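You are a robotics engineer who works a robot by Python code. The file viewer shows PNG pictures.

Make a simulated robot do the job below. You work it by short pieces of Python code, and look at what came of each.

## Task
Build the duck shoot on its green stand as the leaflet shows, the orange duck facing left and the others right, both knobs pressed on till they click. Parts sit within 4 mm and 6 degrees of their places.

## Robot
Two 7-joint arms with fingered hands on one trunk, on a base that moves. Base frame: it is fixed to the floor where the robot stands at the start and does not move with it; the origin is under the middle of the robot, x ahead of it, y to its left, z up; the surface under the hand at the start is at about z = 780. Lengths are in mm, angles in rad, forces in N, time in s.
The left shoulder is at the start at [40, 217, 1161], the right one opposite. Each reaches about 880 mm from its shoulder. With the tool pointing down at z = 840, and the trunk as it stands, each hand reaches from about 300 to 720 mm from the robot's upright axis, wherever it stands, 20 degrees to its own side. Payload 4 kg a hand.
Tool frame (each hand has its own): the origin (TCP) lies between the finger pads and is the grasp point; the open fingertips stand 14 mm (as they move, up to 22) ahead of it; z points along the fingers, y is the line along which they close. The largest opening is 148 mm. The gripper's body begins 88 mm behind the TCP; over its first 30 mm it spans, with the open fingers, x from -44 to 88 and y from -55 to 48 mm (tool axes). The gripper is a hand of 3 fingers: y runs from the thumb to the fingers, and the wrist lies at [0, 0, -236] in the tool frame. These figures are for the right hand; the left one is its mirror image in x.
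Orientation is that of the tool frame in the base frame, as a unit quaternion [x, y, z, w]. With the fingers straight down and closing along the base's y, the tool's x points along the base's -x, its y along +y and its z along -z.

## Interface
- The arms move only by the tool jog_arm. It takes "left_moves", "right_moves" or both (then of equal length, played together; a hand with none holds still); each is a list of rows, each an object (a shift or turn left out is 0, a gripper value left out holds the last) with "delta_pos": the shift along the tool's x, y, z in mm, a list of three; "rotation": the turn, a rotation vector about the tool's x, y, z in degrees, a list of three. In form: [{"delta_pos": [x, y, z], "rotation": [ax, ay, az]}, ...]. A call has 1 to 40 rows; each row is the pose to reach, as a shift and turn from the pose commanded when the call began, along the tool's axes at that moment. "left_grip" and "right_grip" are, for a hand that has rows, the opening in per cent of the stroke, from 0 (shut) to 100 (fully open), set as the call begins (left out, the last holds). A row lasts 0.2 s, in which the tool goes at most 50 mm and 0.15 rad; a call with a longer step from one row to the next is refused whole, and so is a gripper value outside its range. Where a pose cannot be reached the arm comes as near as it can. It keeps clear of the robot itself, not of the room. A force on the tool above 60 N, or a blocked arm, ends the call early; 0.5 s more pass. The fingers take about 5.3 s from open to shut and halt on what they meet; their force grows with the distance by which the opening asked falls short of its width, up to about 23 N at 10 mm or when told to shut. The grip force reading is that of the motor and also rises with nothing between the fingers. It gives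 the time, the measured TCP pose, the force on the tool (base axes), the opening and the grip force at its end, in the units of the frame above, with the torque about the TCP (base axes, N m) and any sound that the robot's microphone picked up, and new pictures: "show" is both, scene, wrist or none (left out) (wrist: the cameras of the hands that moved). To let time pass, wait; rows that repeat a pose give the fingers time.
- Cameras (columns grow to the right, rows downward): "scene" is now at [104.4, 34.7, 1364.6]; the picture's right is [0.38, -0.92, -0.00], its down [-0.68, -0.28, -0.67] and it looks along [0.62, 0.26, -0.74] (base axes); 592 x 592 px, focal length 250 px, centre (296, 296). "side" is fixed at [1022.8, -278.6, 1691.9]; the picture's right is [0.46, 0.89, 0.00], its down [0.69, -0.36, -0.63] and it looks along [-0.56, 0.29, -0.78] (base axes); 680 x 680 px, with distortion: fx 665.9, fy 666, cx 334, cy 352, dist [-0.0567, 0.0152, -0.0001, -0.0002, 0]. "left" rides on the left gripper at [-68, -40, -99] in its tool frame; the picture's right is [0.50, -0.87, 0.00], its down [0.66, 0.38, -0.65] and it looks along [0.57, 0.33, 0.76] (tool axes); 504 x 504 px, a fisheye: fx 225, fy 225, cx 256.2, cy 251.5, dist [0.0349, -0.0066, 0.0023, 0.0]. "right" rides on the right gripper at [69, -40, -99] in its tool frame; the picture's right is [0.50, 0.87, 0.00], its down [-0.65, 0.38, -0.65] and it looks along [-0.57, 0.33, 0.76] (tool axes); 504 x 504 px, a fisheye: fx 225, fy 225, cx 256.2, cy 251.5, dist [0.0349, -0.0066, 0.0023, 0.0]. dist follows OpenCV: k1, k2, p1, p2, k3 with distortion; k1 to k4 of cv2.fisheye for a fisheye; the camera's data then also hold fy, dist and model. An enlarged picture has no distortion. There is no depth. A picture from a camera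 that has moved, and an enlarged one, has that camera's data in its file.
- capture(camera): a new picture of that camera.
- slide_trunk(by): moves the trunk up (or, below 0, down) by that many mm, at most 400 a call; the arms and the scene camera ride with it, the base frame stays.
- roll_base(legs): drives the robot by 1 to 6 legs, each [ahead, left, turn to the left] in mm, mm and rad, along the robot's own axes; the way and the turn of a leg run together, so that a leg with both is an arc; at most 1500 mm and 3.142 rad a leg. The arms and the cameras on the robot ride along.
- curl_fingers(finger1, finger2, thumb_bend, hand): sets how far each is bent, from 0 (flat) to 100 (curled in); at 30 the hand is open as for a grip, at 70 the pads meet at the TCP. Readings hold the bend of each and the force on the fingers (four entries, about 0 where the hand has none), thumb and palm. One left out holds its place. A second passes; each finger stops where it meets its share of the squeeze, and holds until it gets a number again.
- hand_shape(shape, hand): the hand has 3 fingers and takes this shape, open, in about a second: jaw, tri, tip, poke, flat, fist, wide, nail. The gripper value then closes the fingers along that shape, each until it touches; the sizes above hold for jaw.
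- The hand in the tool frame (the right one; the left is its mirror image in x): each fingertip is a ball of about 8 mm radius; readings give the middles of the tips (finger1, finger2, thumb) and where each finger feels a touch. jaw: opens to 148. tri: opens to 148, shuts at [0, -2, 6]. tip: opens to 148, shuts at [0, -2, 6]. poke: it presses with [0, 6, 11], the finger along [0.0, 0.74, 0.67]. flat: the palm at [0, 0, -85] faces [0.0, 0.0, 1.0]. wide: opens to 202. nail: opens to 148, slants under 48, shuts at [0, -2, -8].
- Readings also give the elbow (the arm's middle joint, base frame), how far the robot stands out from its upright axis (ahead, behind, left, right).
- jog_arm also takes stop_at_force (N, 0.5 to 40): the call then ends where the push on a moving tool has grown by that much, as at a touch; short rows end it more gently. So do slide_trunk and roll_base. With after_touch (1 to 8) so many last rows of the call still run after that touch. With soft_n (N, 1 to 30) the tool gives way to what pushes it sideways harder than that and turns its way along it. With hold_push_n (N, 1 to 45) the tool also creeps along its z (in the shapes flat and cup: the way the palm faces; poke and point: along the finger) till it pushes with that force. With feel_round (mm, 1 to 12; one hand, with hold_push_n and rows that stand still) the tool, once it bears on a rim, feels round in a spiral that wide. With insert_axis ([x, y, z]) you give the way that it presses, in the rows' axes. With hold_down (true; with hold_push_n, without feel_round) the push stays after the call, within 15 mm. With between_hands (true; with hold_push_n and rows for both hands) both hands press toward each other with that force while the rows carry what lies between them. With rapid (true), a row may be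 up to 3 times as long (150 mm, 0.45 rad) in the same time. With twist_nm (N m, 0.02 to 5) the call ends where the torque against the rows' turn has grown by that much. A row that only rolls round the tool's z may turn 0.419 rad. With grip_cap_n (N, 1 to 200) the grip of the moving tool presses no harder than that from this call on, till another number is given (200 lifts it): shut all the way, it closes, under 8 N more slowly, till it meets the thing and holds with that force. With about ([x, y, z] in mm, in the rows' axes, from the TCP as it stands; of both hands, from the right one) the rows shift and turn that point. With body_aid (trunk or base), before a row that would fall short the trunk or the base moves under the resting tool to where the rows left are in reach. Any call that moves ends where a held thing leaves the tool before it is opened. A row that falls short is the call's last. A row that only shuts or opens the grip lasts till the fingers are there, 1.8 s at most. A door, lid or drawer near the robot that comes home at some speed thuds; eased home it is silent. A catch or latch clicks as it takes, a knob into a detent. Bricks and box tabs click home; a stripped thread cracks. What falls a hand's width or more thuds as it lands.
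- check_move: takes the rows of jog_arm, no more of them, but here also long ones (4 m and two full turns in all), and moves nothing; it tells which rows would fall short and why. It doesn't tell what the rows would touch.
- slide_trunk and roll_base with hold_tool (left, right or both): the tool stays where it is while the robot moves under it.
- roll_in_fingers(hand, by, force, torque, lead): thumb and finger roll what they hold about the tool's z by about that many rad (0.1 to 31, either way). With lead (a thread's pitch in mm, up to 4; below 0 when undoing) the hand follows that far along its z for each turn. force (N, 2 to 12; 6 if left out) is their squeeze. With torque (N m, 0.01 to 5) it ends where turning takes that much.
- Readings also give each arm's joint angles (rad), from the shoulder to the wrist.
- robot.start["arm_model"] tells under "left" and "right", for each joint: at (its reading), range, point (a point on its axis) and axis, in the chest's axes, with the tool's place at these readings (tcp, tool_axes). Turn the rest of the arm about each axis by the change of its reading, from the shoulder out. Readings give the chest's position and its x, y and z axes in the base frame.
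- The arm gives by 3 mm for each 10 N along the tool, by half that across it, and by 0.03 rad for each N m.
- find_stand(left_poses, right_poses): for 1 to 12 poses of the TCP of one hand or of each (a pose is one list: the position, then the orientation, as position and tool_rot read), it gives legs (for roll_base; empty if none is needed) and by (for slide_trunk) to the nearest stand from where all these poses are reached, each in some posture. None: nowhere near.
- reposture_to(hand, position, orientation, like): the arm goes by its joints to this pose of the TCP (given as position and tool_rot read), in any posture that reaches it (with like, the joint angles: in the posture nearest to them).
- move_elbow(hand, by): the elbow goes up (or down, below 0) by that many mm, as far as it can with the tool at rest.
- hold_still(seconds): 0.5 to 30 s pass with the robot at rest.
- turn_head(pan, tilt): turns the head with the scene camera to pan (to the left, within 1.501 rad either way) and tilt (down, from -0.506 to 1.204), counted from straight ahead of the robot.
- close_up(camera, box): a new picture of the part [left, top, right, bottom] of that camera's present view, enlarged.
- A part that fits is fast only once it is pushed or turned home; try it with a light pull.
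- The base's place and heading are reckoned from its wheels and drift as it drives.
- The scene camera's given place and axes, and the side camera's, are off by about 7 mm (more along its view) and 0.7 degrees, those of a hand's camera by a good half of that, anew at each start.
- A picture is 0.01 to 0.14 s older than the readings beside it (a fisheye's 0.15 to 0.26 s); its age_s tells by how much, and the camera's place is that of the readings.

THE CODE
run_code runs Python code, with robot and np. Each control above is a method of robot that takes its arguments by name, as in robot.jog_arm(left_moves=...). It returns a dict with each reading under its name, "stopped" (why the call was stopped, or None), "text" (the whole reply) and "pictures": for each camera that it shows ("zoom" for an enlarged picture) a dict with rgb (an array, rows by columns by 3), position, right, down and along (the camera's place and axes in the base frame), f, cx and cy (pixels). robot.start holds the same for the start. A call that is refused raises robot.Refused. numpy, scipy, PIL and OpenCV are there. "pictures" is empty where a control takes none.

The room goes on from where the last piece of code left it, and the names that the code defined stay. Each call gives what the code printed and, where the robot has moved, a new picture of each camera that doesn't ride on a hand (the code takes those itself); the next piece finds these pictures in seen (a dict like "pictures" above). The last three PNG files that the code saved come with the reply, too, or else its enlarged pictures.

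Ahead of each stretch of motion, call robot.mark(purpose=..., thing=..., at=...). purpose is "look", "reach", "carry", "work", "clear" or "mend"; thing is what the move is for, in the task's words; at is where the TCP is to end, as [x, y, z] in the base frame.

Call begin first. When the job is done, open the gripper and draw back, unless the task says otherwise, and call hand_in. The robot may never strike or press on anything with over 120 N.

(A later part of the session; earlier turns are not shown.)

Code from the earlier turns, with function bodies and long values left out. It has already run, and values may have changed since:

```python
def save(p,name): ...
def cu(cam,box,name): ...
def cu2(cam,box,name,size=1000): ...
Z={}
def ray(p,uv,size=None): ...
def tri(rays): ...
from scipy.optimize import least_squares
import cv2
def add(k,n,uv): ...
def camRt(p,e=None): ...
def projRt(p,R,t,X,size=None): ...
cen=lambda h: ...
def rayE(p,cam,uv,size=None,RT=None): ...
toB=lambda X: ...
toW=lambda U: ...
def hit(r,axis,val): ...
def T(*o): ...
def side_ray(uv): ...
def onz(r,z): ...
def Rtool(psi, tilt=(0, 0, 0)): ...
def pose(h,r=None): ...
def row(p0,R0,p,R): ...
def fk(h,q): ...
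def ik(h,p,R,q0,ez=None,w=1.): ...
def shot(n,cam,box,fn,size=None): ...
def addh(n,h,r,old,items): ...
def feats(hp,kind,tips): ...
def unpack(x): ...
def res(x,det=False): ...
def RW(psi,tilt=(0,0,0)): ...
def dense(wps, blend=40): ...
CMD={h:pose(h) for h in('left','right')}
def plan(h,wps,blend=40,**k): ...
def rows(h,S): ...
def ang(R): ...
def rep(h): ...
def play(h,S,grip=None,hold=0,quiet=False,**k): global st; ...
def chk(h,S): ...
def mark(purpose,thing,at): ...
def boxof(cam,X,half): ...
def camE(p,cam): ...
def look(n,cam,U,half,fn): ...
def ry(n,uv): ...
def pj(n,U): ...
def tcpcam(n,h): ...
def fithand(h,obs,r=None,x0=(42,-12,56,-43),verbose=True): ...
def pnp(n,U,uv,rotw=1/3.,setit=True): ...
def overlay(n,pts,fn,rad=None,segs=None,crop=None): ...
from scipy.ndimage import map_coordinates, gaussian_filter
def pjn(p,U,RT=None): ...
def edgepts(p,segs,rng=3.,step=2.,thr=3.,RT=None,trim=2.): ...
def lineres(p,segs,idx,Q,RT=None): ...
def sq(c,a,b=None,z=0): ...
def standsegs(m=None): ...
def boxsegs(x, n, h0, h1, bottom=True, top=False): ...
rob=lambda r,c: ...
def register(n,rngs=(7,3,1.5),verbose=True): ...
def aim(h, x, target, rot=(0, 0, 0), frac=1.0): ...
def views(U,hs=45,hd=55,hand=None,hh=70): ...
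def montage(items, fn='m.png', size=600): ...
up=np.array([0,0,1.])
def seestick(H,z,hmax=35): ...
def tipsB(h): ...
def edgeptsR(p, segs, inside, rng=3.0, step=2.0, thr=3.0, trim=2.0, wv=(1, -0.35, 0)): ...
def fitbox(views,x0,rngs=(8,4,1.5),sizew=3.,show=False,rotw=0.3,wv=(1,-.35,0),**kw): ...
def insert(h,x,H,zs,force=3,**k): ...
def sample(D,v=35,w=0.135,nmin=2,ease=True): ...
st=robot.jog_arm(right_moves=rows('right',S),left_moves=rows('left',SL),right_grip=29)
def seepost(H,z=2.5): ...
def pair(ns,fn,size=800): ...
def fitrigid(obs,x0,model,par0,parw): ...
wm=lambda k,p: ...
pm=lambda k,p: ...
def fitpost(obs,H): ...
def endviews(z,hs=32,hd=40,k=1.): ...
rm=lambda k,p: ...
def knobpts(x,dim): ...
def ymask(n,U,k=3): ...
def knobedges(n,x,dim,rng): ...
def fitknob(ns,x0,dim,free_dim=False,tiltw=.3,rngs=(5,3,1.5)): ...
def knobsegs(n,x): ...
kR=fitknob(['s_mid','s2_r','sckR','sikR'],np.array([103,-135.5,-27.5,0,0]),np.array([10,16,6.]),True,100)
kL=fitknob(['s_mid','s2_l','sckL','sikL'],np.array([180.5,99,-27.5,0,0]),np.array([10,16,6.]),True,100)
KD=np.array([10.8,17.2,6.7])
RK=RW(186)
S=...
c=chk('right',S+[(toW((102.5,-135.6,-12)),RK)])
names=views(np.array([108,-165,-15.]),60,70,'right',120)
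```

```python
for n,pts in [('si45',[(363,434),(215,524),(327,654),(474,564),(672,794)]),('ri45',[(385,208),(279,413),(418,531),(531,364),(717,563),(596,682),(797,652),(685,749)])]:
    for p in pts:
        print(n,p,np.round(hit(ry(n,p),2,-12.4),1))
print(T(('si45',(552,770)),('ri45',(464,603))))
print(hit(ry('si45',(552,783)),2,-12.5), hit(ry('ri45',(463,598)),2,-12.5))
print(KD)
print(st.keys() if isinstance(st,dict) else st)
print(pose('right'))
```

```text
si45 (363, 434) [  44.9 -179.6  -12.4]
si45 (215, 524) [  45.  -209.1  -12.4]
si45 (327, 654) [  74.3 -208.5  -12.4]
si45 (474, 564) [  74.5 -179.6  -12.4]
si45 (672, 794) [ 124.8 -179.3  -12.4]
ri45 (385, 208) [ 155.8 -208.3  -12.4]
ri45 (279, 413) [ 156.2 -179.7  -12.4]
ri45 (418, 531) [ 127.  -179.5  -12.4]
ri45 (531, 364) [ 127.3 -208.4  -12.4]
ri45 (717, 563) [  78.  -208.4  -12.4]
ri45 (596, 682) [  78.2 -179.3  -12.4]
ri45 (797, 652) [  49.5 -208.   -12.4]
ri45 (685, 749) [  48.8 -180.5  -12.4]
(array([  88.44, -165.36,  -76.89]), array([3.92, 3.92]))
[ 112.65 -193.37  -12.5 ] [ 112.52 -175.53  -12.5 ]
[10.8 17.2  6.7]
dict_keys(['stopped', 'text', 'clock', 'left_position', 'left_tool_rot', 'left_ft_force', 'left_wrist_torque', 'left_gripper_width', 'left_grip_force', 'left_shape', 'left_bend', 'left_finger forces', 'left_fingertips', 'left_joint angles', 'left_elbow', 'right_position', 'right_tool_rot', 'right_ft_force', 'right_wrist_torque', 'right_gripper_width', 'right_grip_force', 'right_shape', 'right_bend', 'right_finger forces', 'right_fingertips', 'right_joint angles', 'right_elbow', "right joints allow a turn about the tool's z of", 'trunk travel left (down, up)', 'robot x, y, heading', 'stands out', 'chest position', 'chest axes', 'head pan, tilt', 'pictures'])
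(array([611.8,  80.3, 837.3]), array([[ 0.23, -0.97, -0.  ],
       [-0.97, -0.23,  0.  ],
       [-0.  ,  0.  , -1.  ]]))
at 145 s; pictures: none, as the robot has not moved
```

```python
print('44',hit(ry('si44',(347,1050)),2,-12.5), hit(ry('ri44',(625,160)),2,-12.5))
names=views(np.array([108,-185,-15.]),60,70,'right',120)
print(names, st['clock'])
```

```text
44 [ 111.62 -192.53  -12.5 ] [ 113.09 -176.19  -12.5 ]
reg sc46 [ 0.27  0.02 -0.3  -0.04  0.05  0.24] n 42 med 0.13
no edges si46
reg ri46 [0. 0. 0. 0. 0. 0.] n 0 med 0.0
['sc46', 'si46', 'ri46'] 145.1
at 145 s; pictures: a.png, b.png, c.png
```

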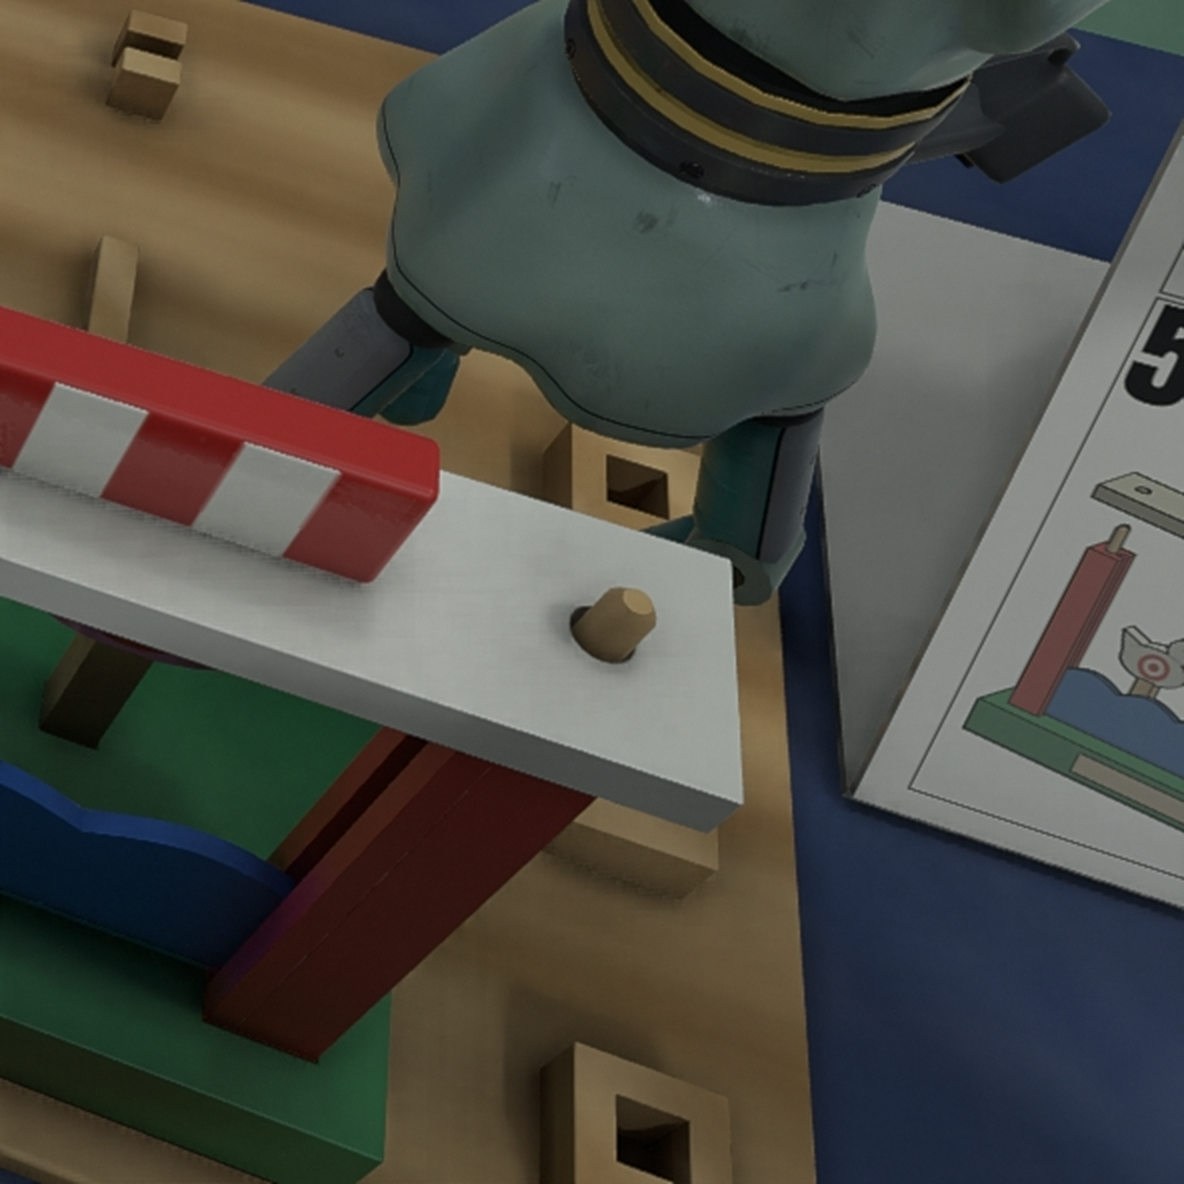

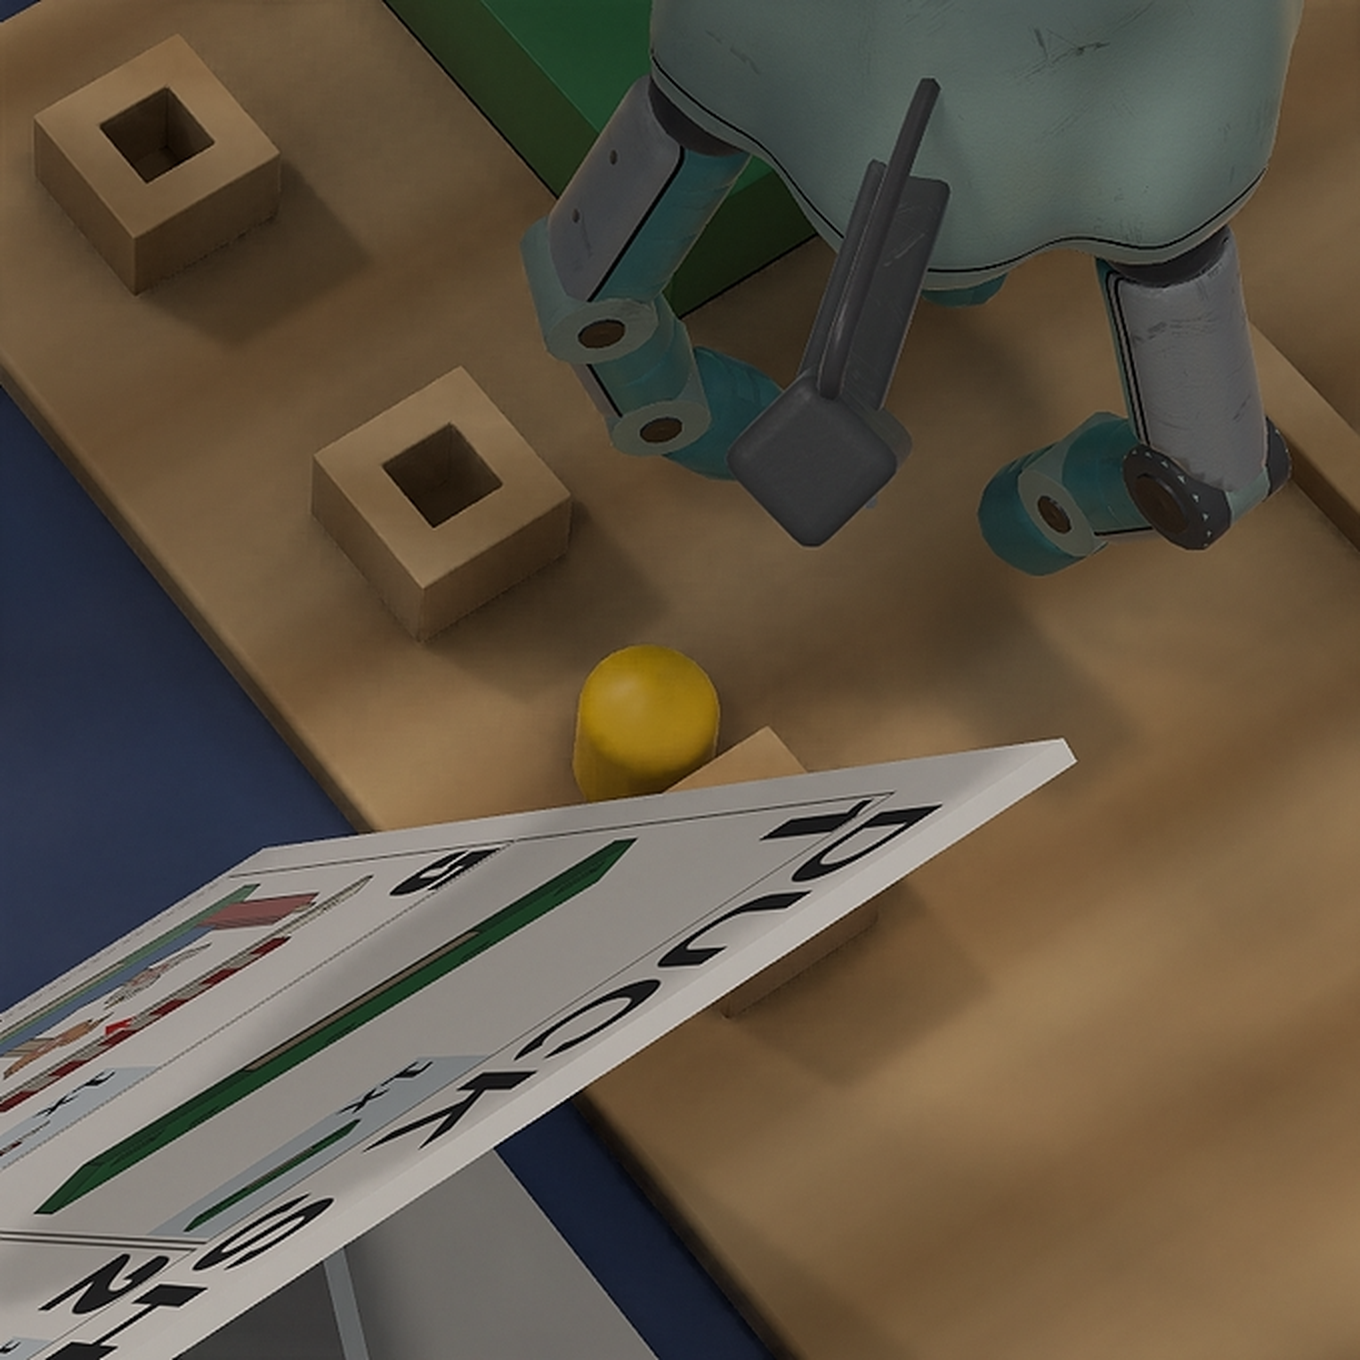

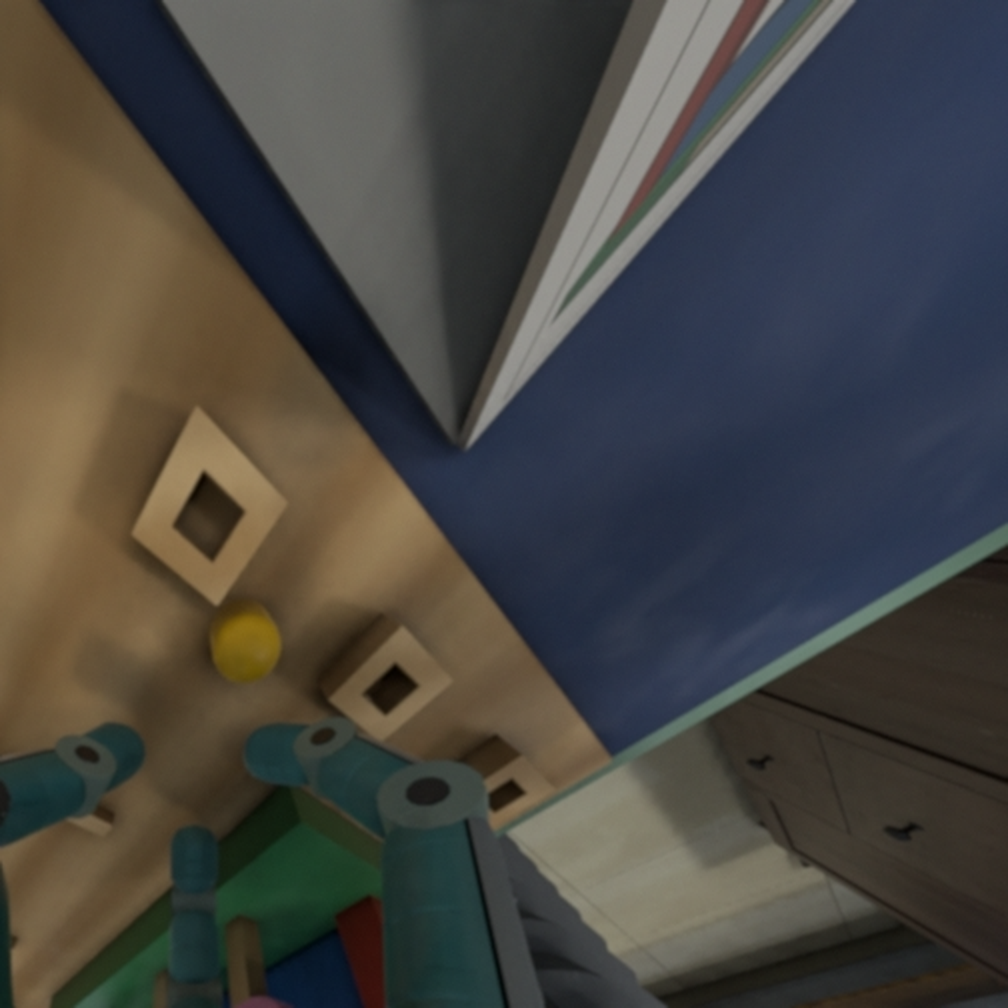

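```python
r=robot.hold_still(seconds=1.0)
print(r['text'][:1500])
st=r
names=views(np.array([108,-175,-15.]),60,70,'right',130)
print(names, st['clock'])
```

```text
clock: 146.2
left_position: [476.2, 662.1, 1072.8]
left_tool_rot: [-0.062, 0.998, -0.001, 0.0]
left_ft_force: [0.5, -0.6, -0.4]
left_mean force: [0.09, 0.04, 0.02]
left_wrist_torque: [-0.02, 0.0, 0.04]
left_gripper_width: 147.8
left_grip_force: 0.0
left_shape: jaw
left_bend: [30.0, 30.0, 30.0]
left_finger forces: [0.1, 0.0, 0.1, 0.0, 0.0, 0.0]
left_fingertips: [[-71.5, 40.5, 6.1], [71.0, 40.7, 6.3], [0.0, -82.4, 6.3]]
left_joint angles: [-0.346, 2.243, 0.192, 1.693, -1.41, 1.552, -1.805]
left_elbow: [199.4, 661.8, 1366.9]
right_position: [612.2, 79.9, 837.0]
right_tool_rot: [0.785, -0.62, -0.002, -0.001]
right_ft_force: [0.1, 0.3, 0.1]
right_mean force: [-0.07, 0.08, -0.01]
right_wrist_torque: [-0.02, -0.03, 0.03]
right_gripper_width: 37.7
right_grip_force: 0.0
right_shape: jaw
right_bend: [60.0, 60.0, 60.0]
right_finger forces: [0.1, 0.1, 0.0, 0.0, 0.1, 0.1]
right_fingertips: [[23.3, 14.0, 5.8], [-23.0, 13.9, 6.3], [-0.1, -27.1, 6.0]]
right_joint angles: [1.585, 0.539, -1.868, 1.798, -2.073, 1.522, 0.716]
right_elbow: [532.9, -177.9, 1155.1]
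trunk travel left (down, up): [-331.0, 175.0]
robot x, y, heading: [118.4, 148.7, 0.126]
stands out: [550.0, 276.0, 575.0, 449.0]
chest position: [121.3, 150.7, 1158.8]
chest axes: [[0.9917, 0.1282, -0.0041], [-0.1282, 0.9918, -0.0011], [0.0039, 0.0016, 1.0]]
head pan, tilt: [0.394, 0.826]
reg sc47 [ 0.29  0.14 -0.33  0.02  0.05  0.28] n 43 med 0.13
no edges si47
reg ri47 [-0.    0.31  0.2   0.63  0.31 -0.12] n 1 med 0.15
['sc47', 'si47', 'ri47'] 146.2
at 146 s; pictures: scene, side, a.png, b.png, c.png
```

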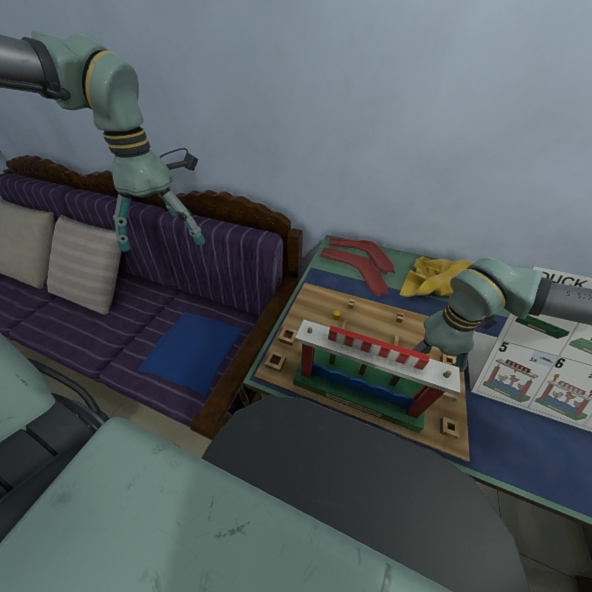

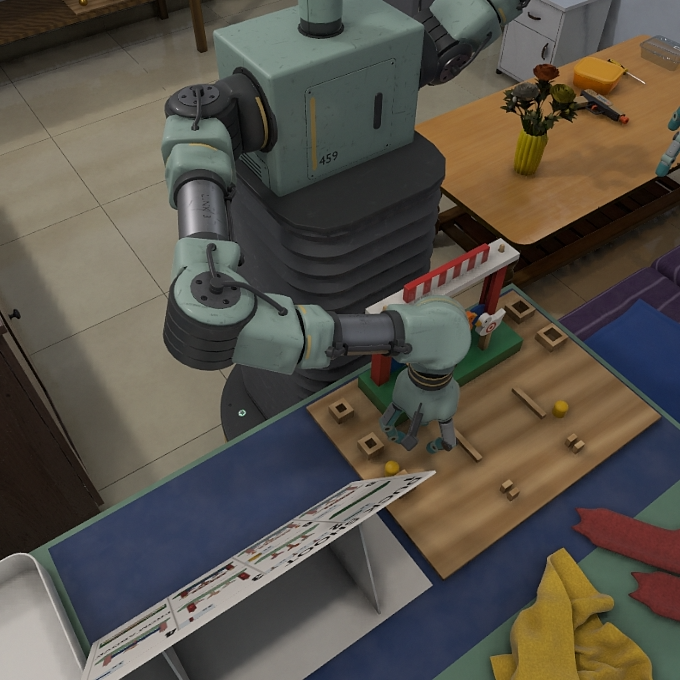

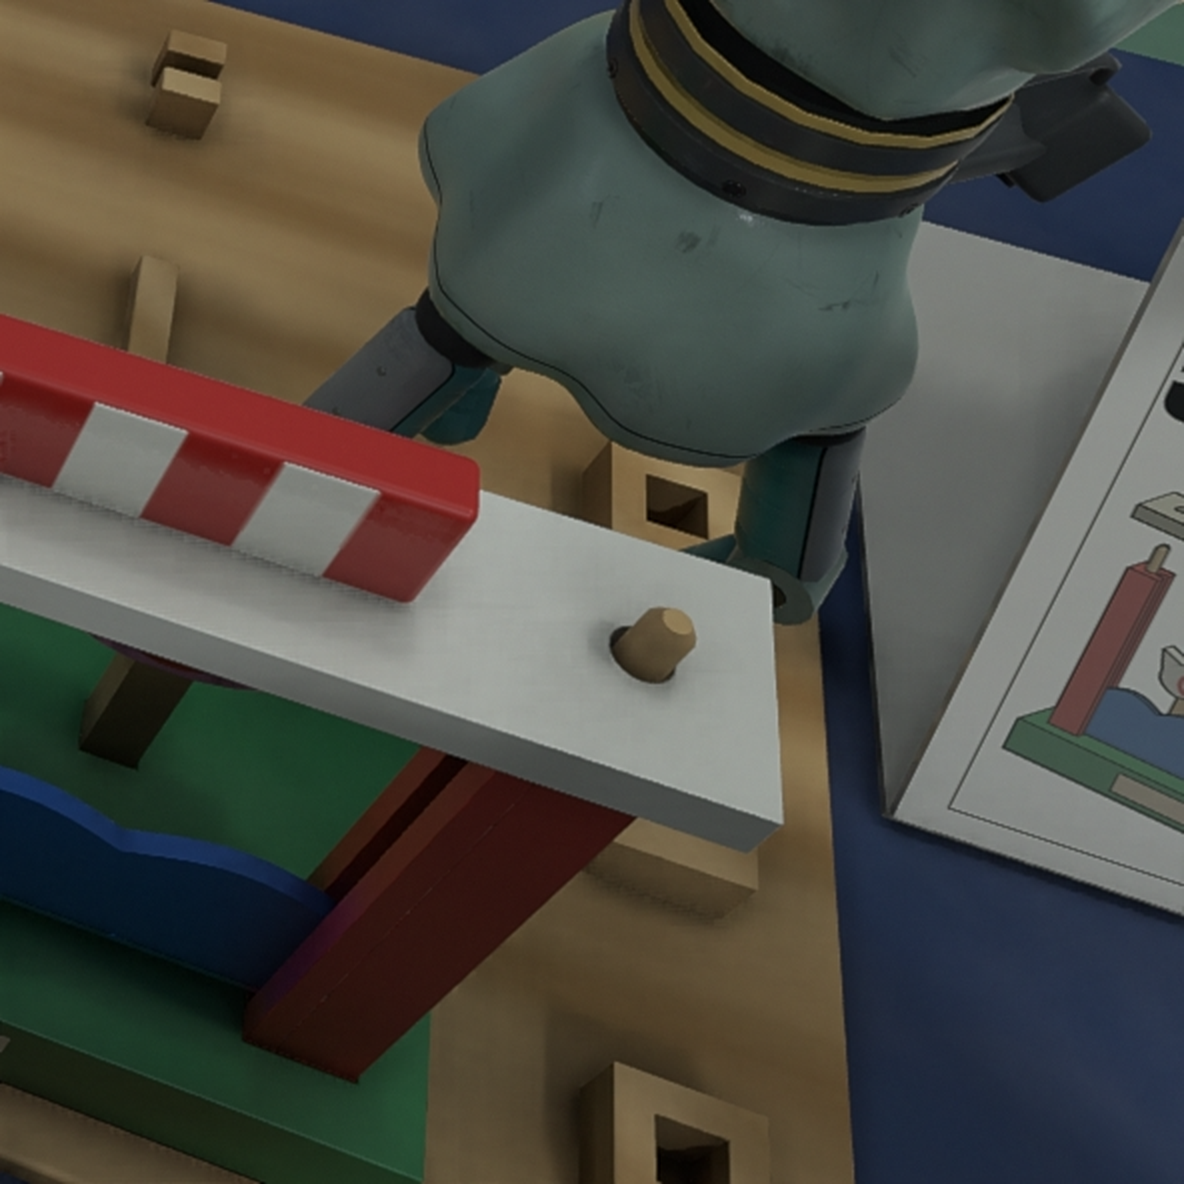

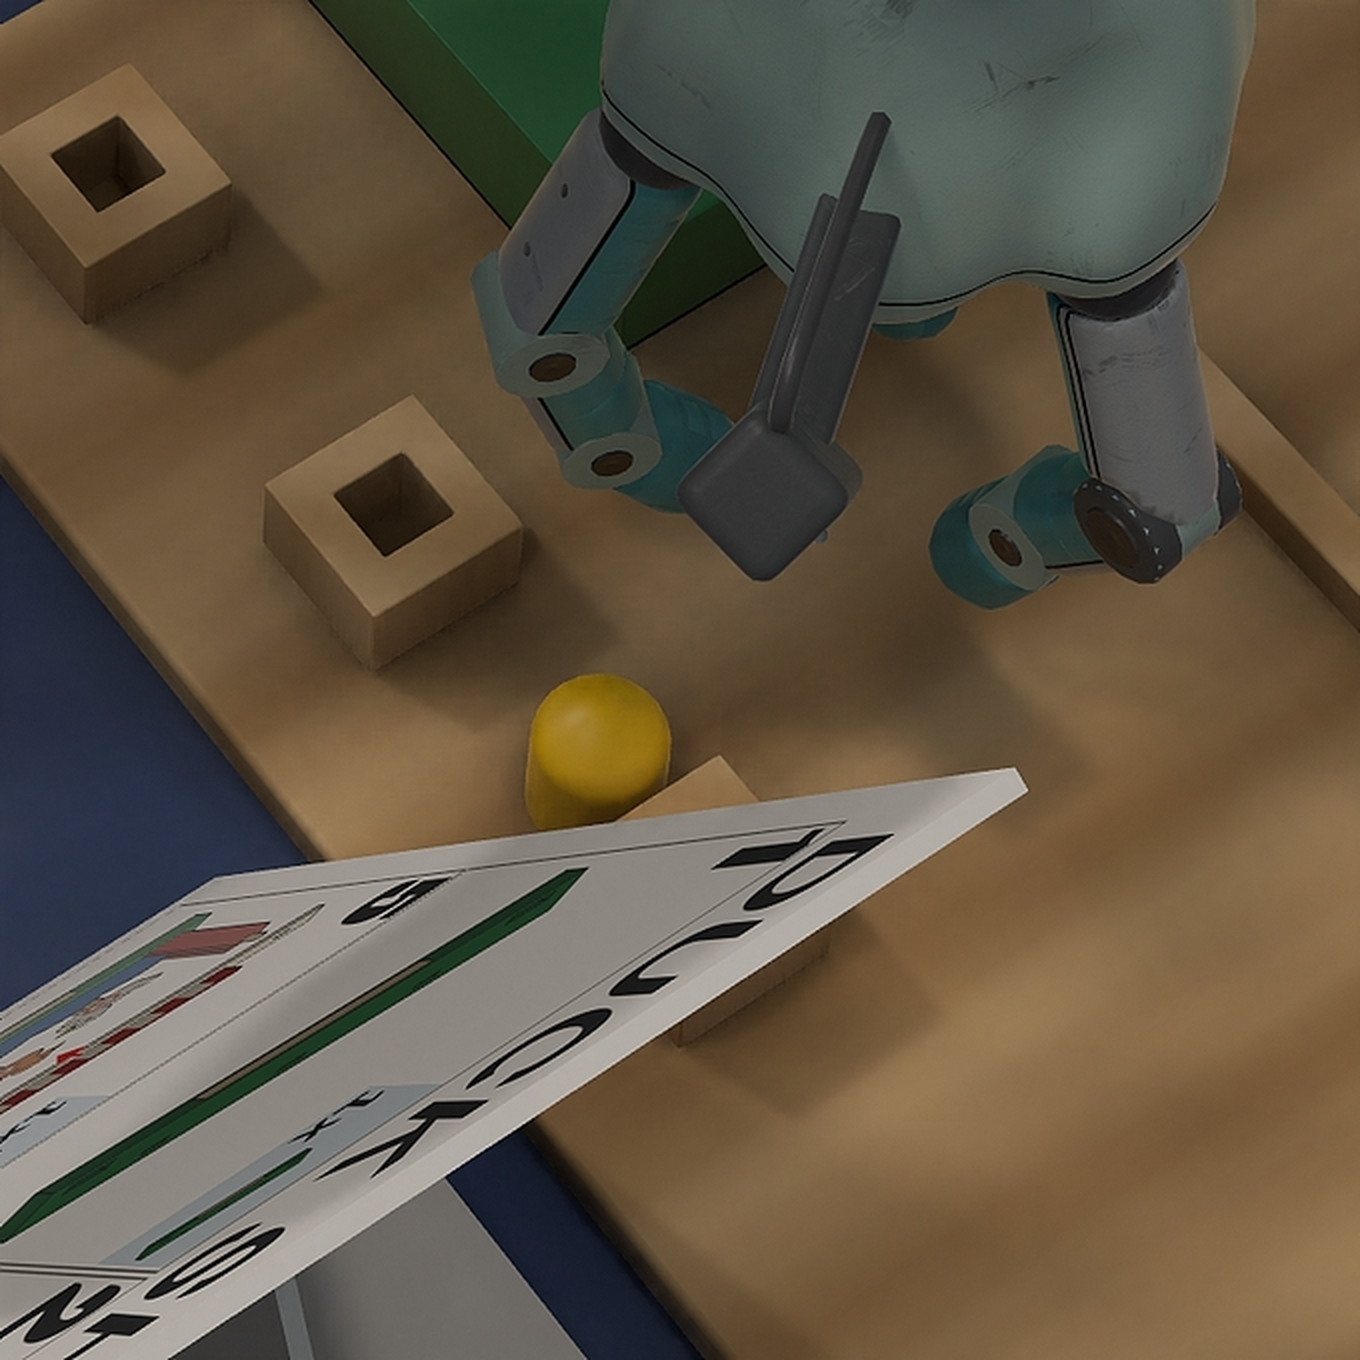

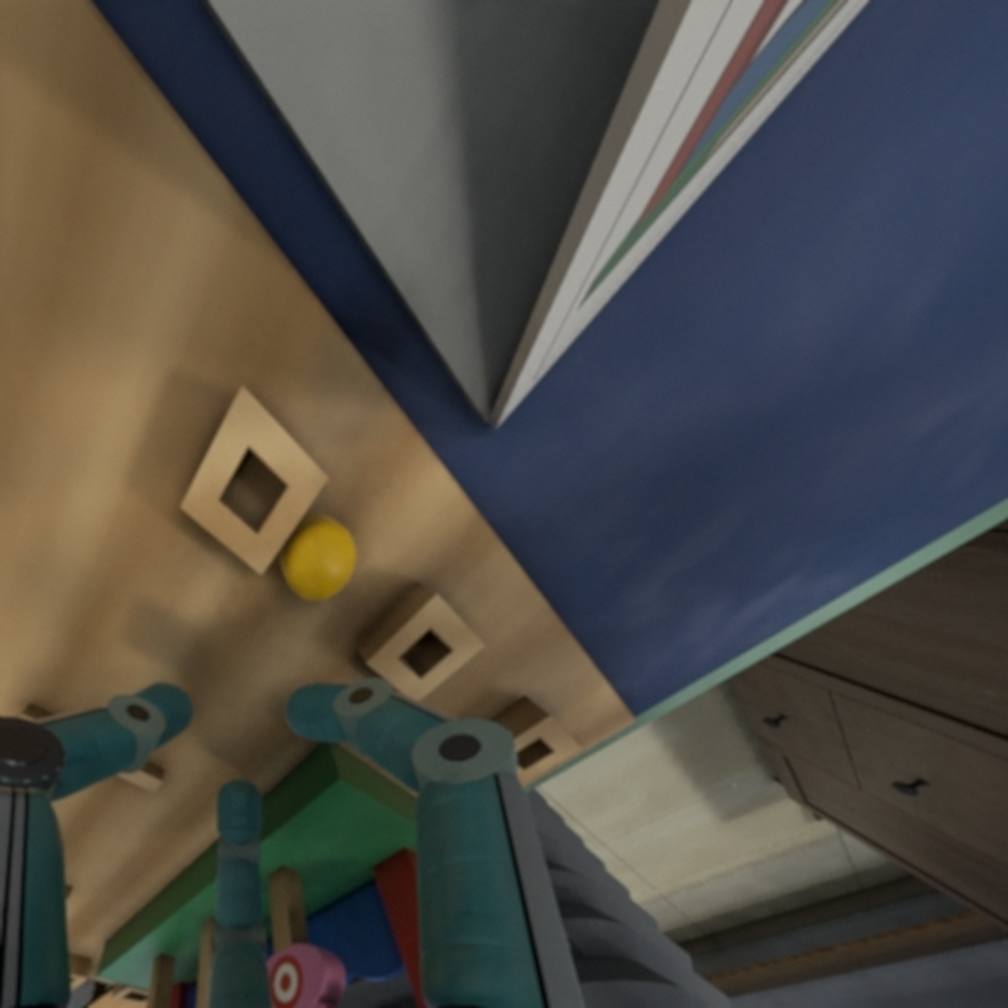

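```python
nm=views(np.array([110,-200,-15.]),30,40,'right',70)
print(nm)
print(hit(ry('si47',(601,744)),2,-12.5))
print('leaflet foot',hit(ry('ri47',(496,428)),2,-35.6),hit(ry('ri45',(818,281)),2,-35.6),hit(ry('si47',(217,878)),2,-35.6),hit(ry('sc47',(893,817)),2,-35.6))
print('holder',hit(ry('si47',(721,755)),2,-12.4),hit(ry('si47',(618,820)),2,-12.4))
import inspect
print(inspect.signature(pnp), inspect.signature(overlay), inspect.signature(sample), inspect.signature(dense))
```

```text
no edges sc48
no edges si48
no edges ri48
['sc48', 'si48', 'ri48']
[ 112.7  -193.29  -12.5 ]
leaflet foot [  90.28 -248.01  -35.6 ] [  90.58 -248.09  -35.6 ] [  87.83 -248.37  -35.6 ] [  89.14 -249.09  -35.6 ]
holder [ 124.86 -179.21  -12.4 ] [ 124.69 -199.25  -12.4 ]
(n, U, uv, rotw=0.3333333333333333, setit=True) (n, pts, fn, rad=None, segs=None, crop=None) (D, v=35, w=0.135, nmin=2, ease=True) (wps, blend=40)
at 146 s; pictures: a.png, b.png, c.png
```

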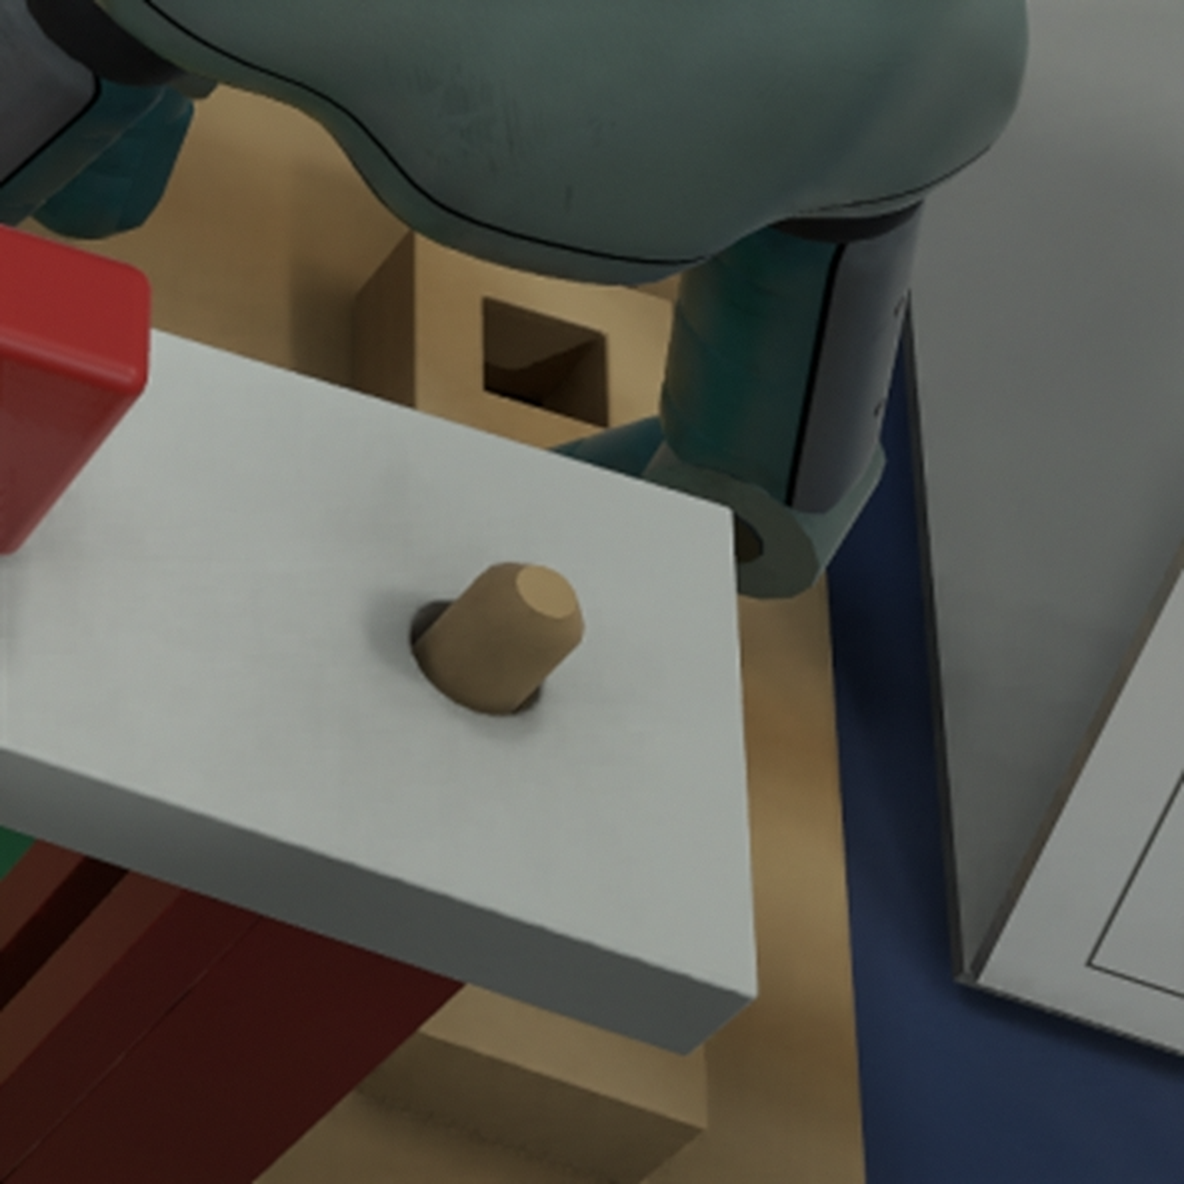

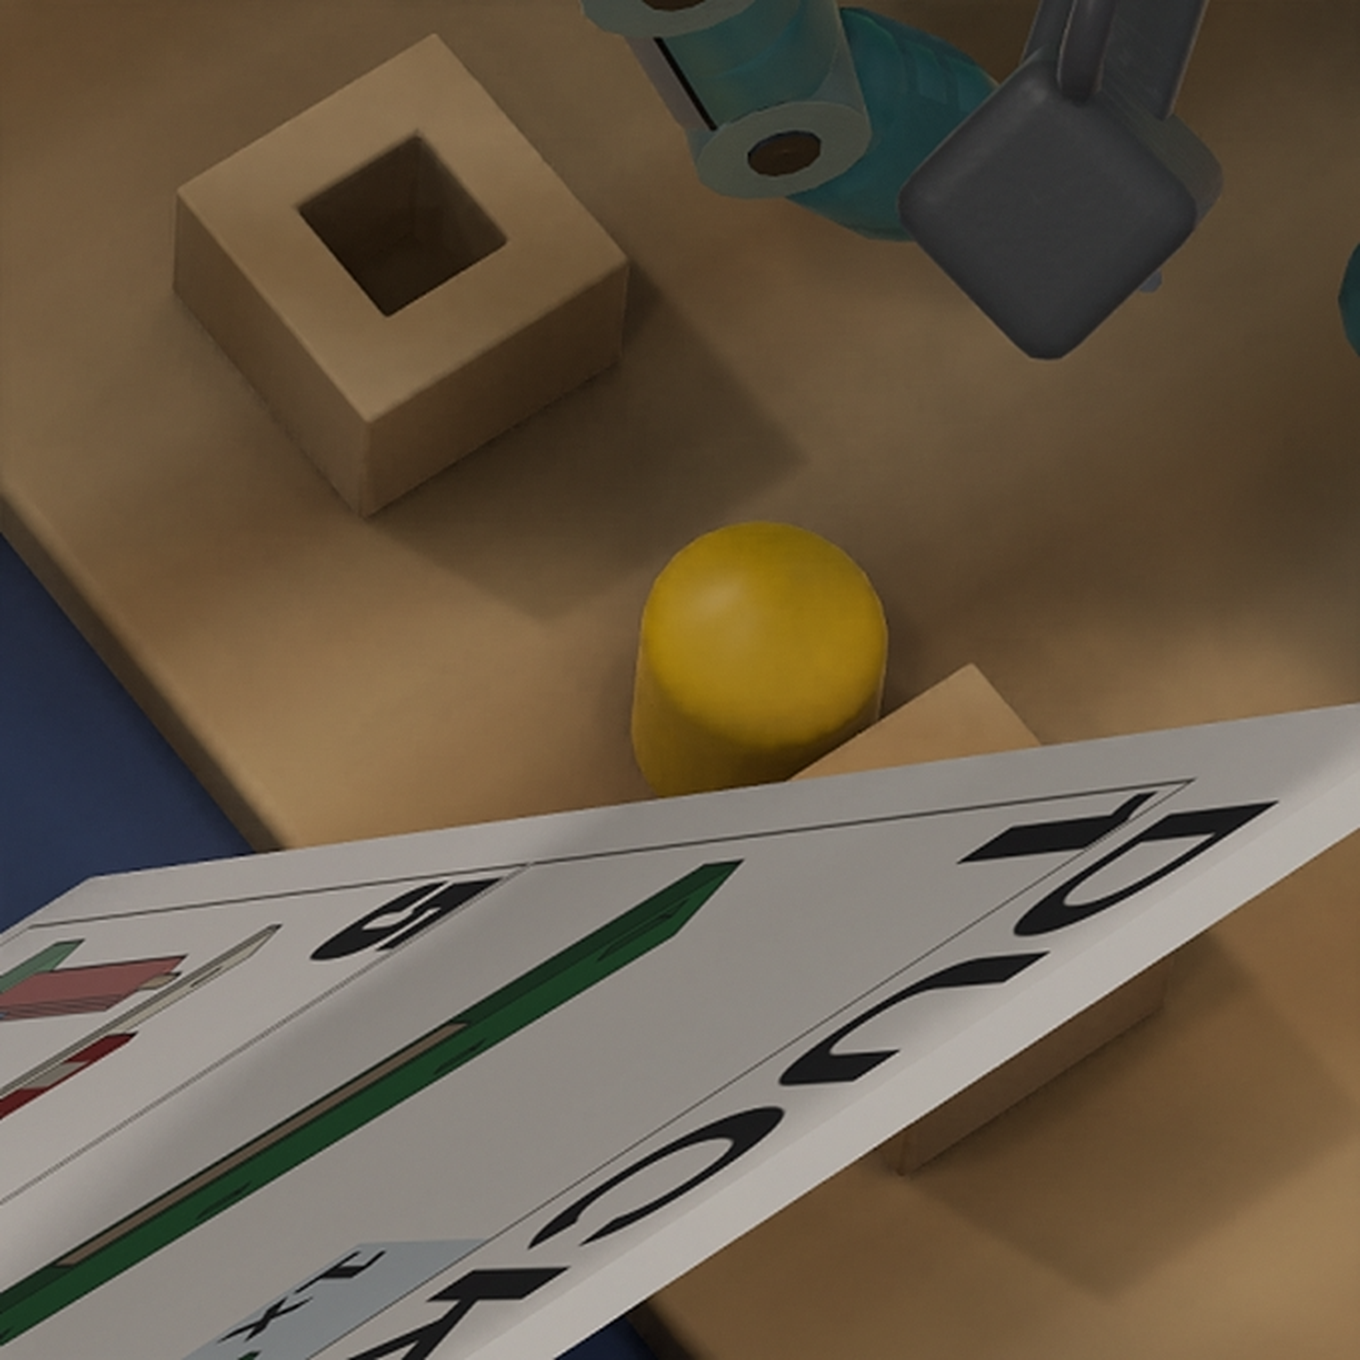

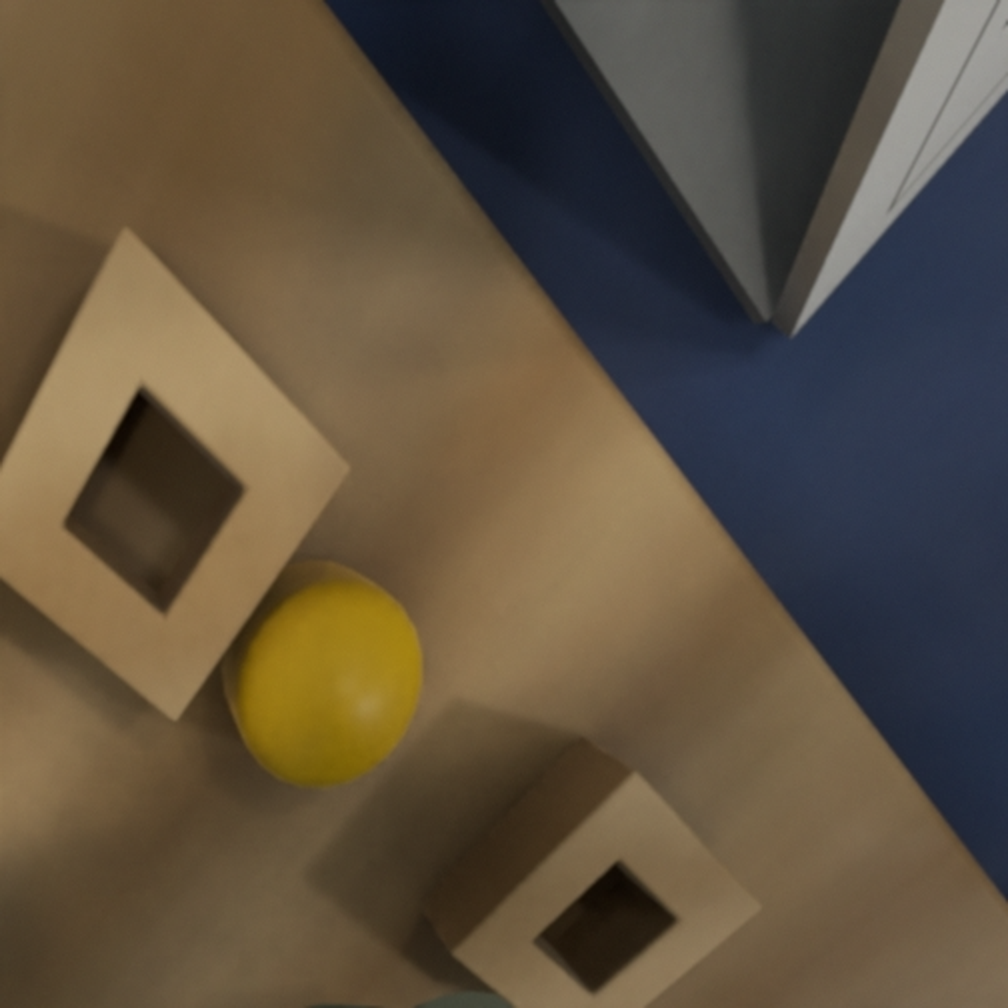

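```python
K=np.array([112.7,-193.3]); a=np.radians(268)
Cc=K-23*np.array([np.cos(a),np.sin(a)])
print(Cc)
S=plan('right',[(toW([Cc[0],Cc[1],15]),RW(208))],v=10,w=0.1,nmin=7)
print(len(S),chk('right',S))
mark('mend','yellow knob (right), which has slid against a holder',toW([Cc[0],Cc[1],-12.3]))
play('right',S,grip=51)
print(toB(pose('right')[0]), tipsB('right'))
nm=views(np.array([112,-190,0.]),60,70,'right',70)
print(nm)
```

```text
[ 113.5  -170.31]
7 every row is in reach
right fingertips at the last pose, as now bent (base frame): [[629.0, 20.0, 830.0], [603.0, 58.0, 830.0], [649.0, 63.0, 830.0]]
right t 148.1 stopped None | B [ 112.43 -170.87   15.68] psi,tilt [207.65   0.16   0.03] | cmd [ 113.5  -170.31   15.  ] [208.   0.   0.]
  F [ 0.75 -1.21 -0.3 ] T [ 0.01  0.02 -0.01] w 74.4 gf 0.0 ff [0.0, 0.0, 0.1, 0.0, 0.0, 0.1] bend [50.0, 50.0, 50.0]
  tips [[39.5, 23.1, 5.7], [-38.6, 23.1, 5.9], [-0.5, -44.3, 6.1]] q [1.621, 0.599, -1.929, 1.77, -2.019, 1.464, 0.262] chest [121.3, 150.6, 1158.8]
   right joints allow a turn about the tool's z of [3.316, -3.316]
[ 112.43 -170.87   15.68] [array([ 110.3 , -216.56,    9.85]), array([  74.05, -147.38,    9.86]), array([ 151.44, -149.84,    9.62])]
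reg sc49 [ 0.29  0.15 -0.27  0.04  0.    0.22] n 38 med 0.13
no edges si49
no edges ri49
['sc49', 'si49', 'ri49']
at 148 s; pictures: scene, side, a.png, b.png, c.png
```

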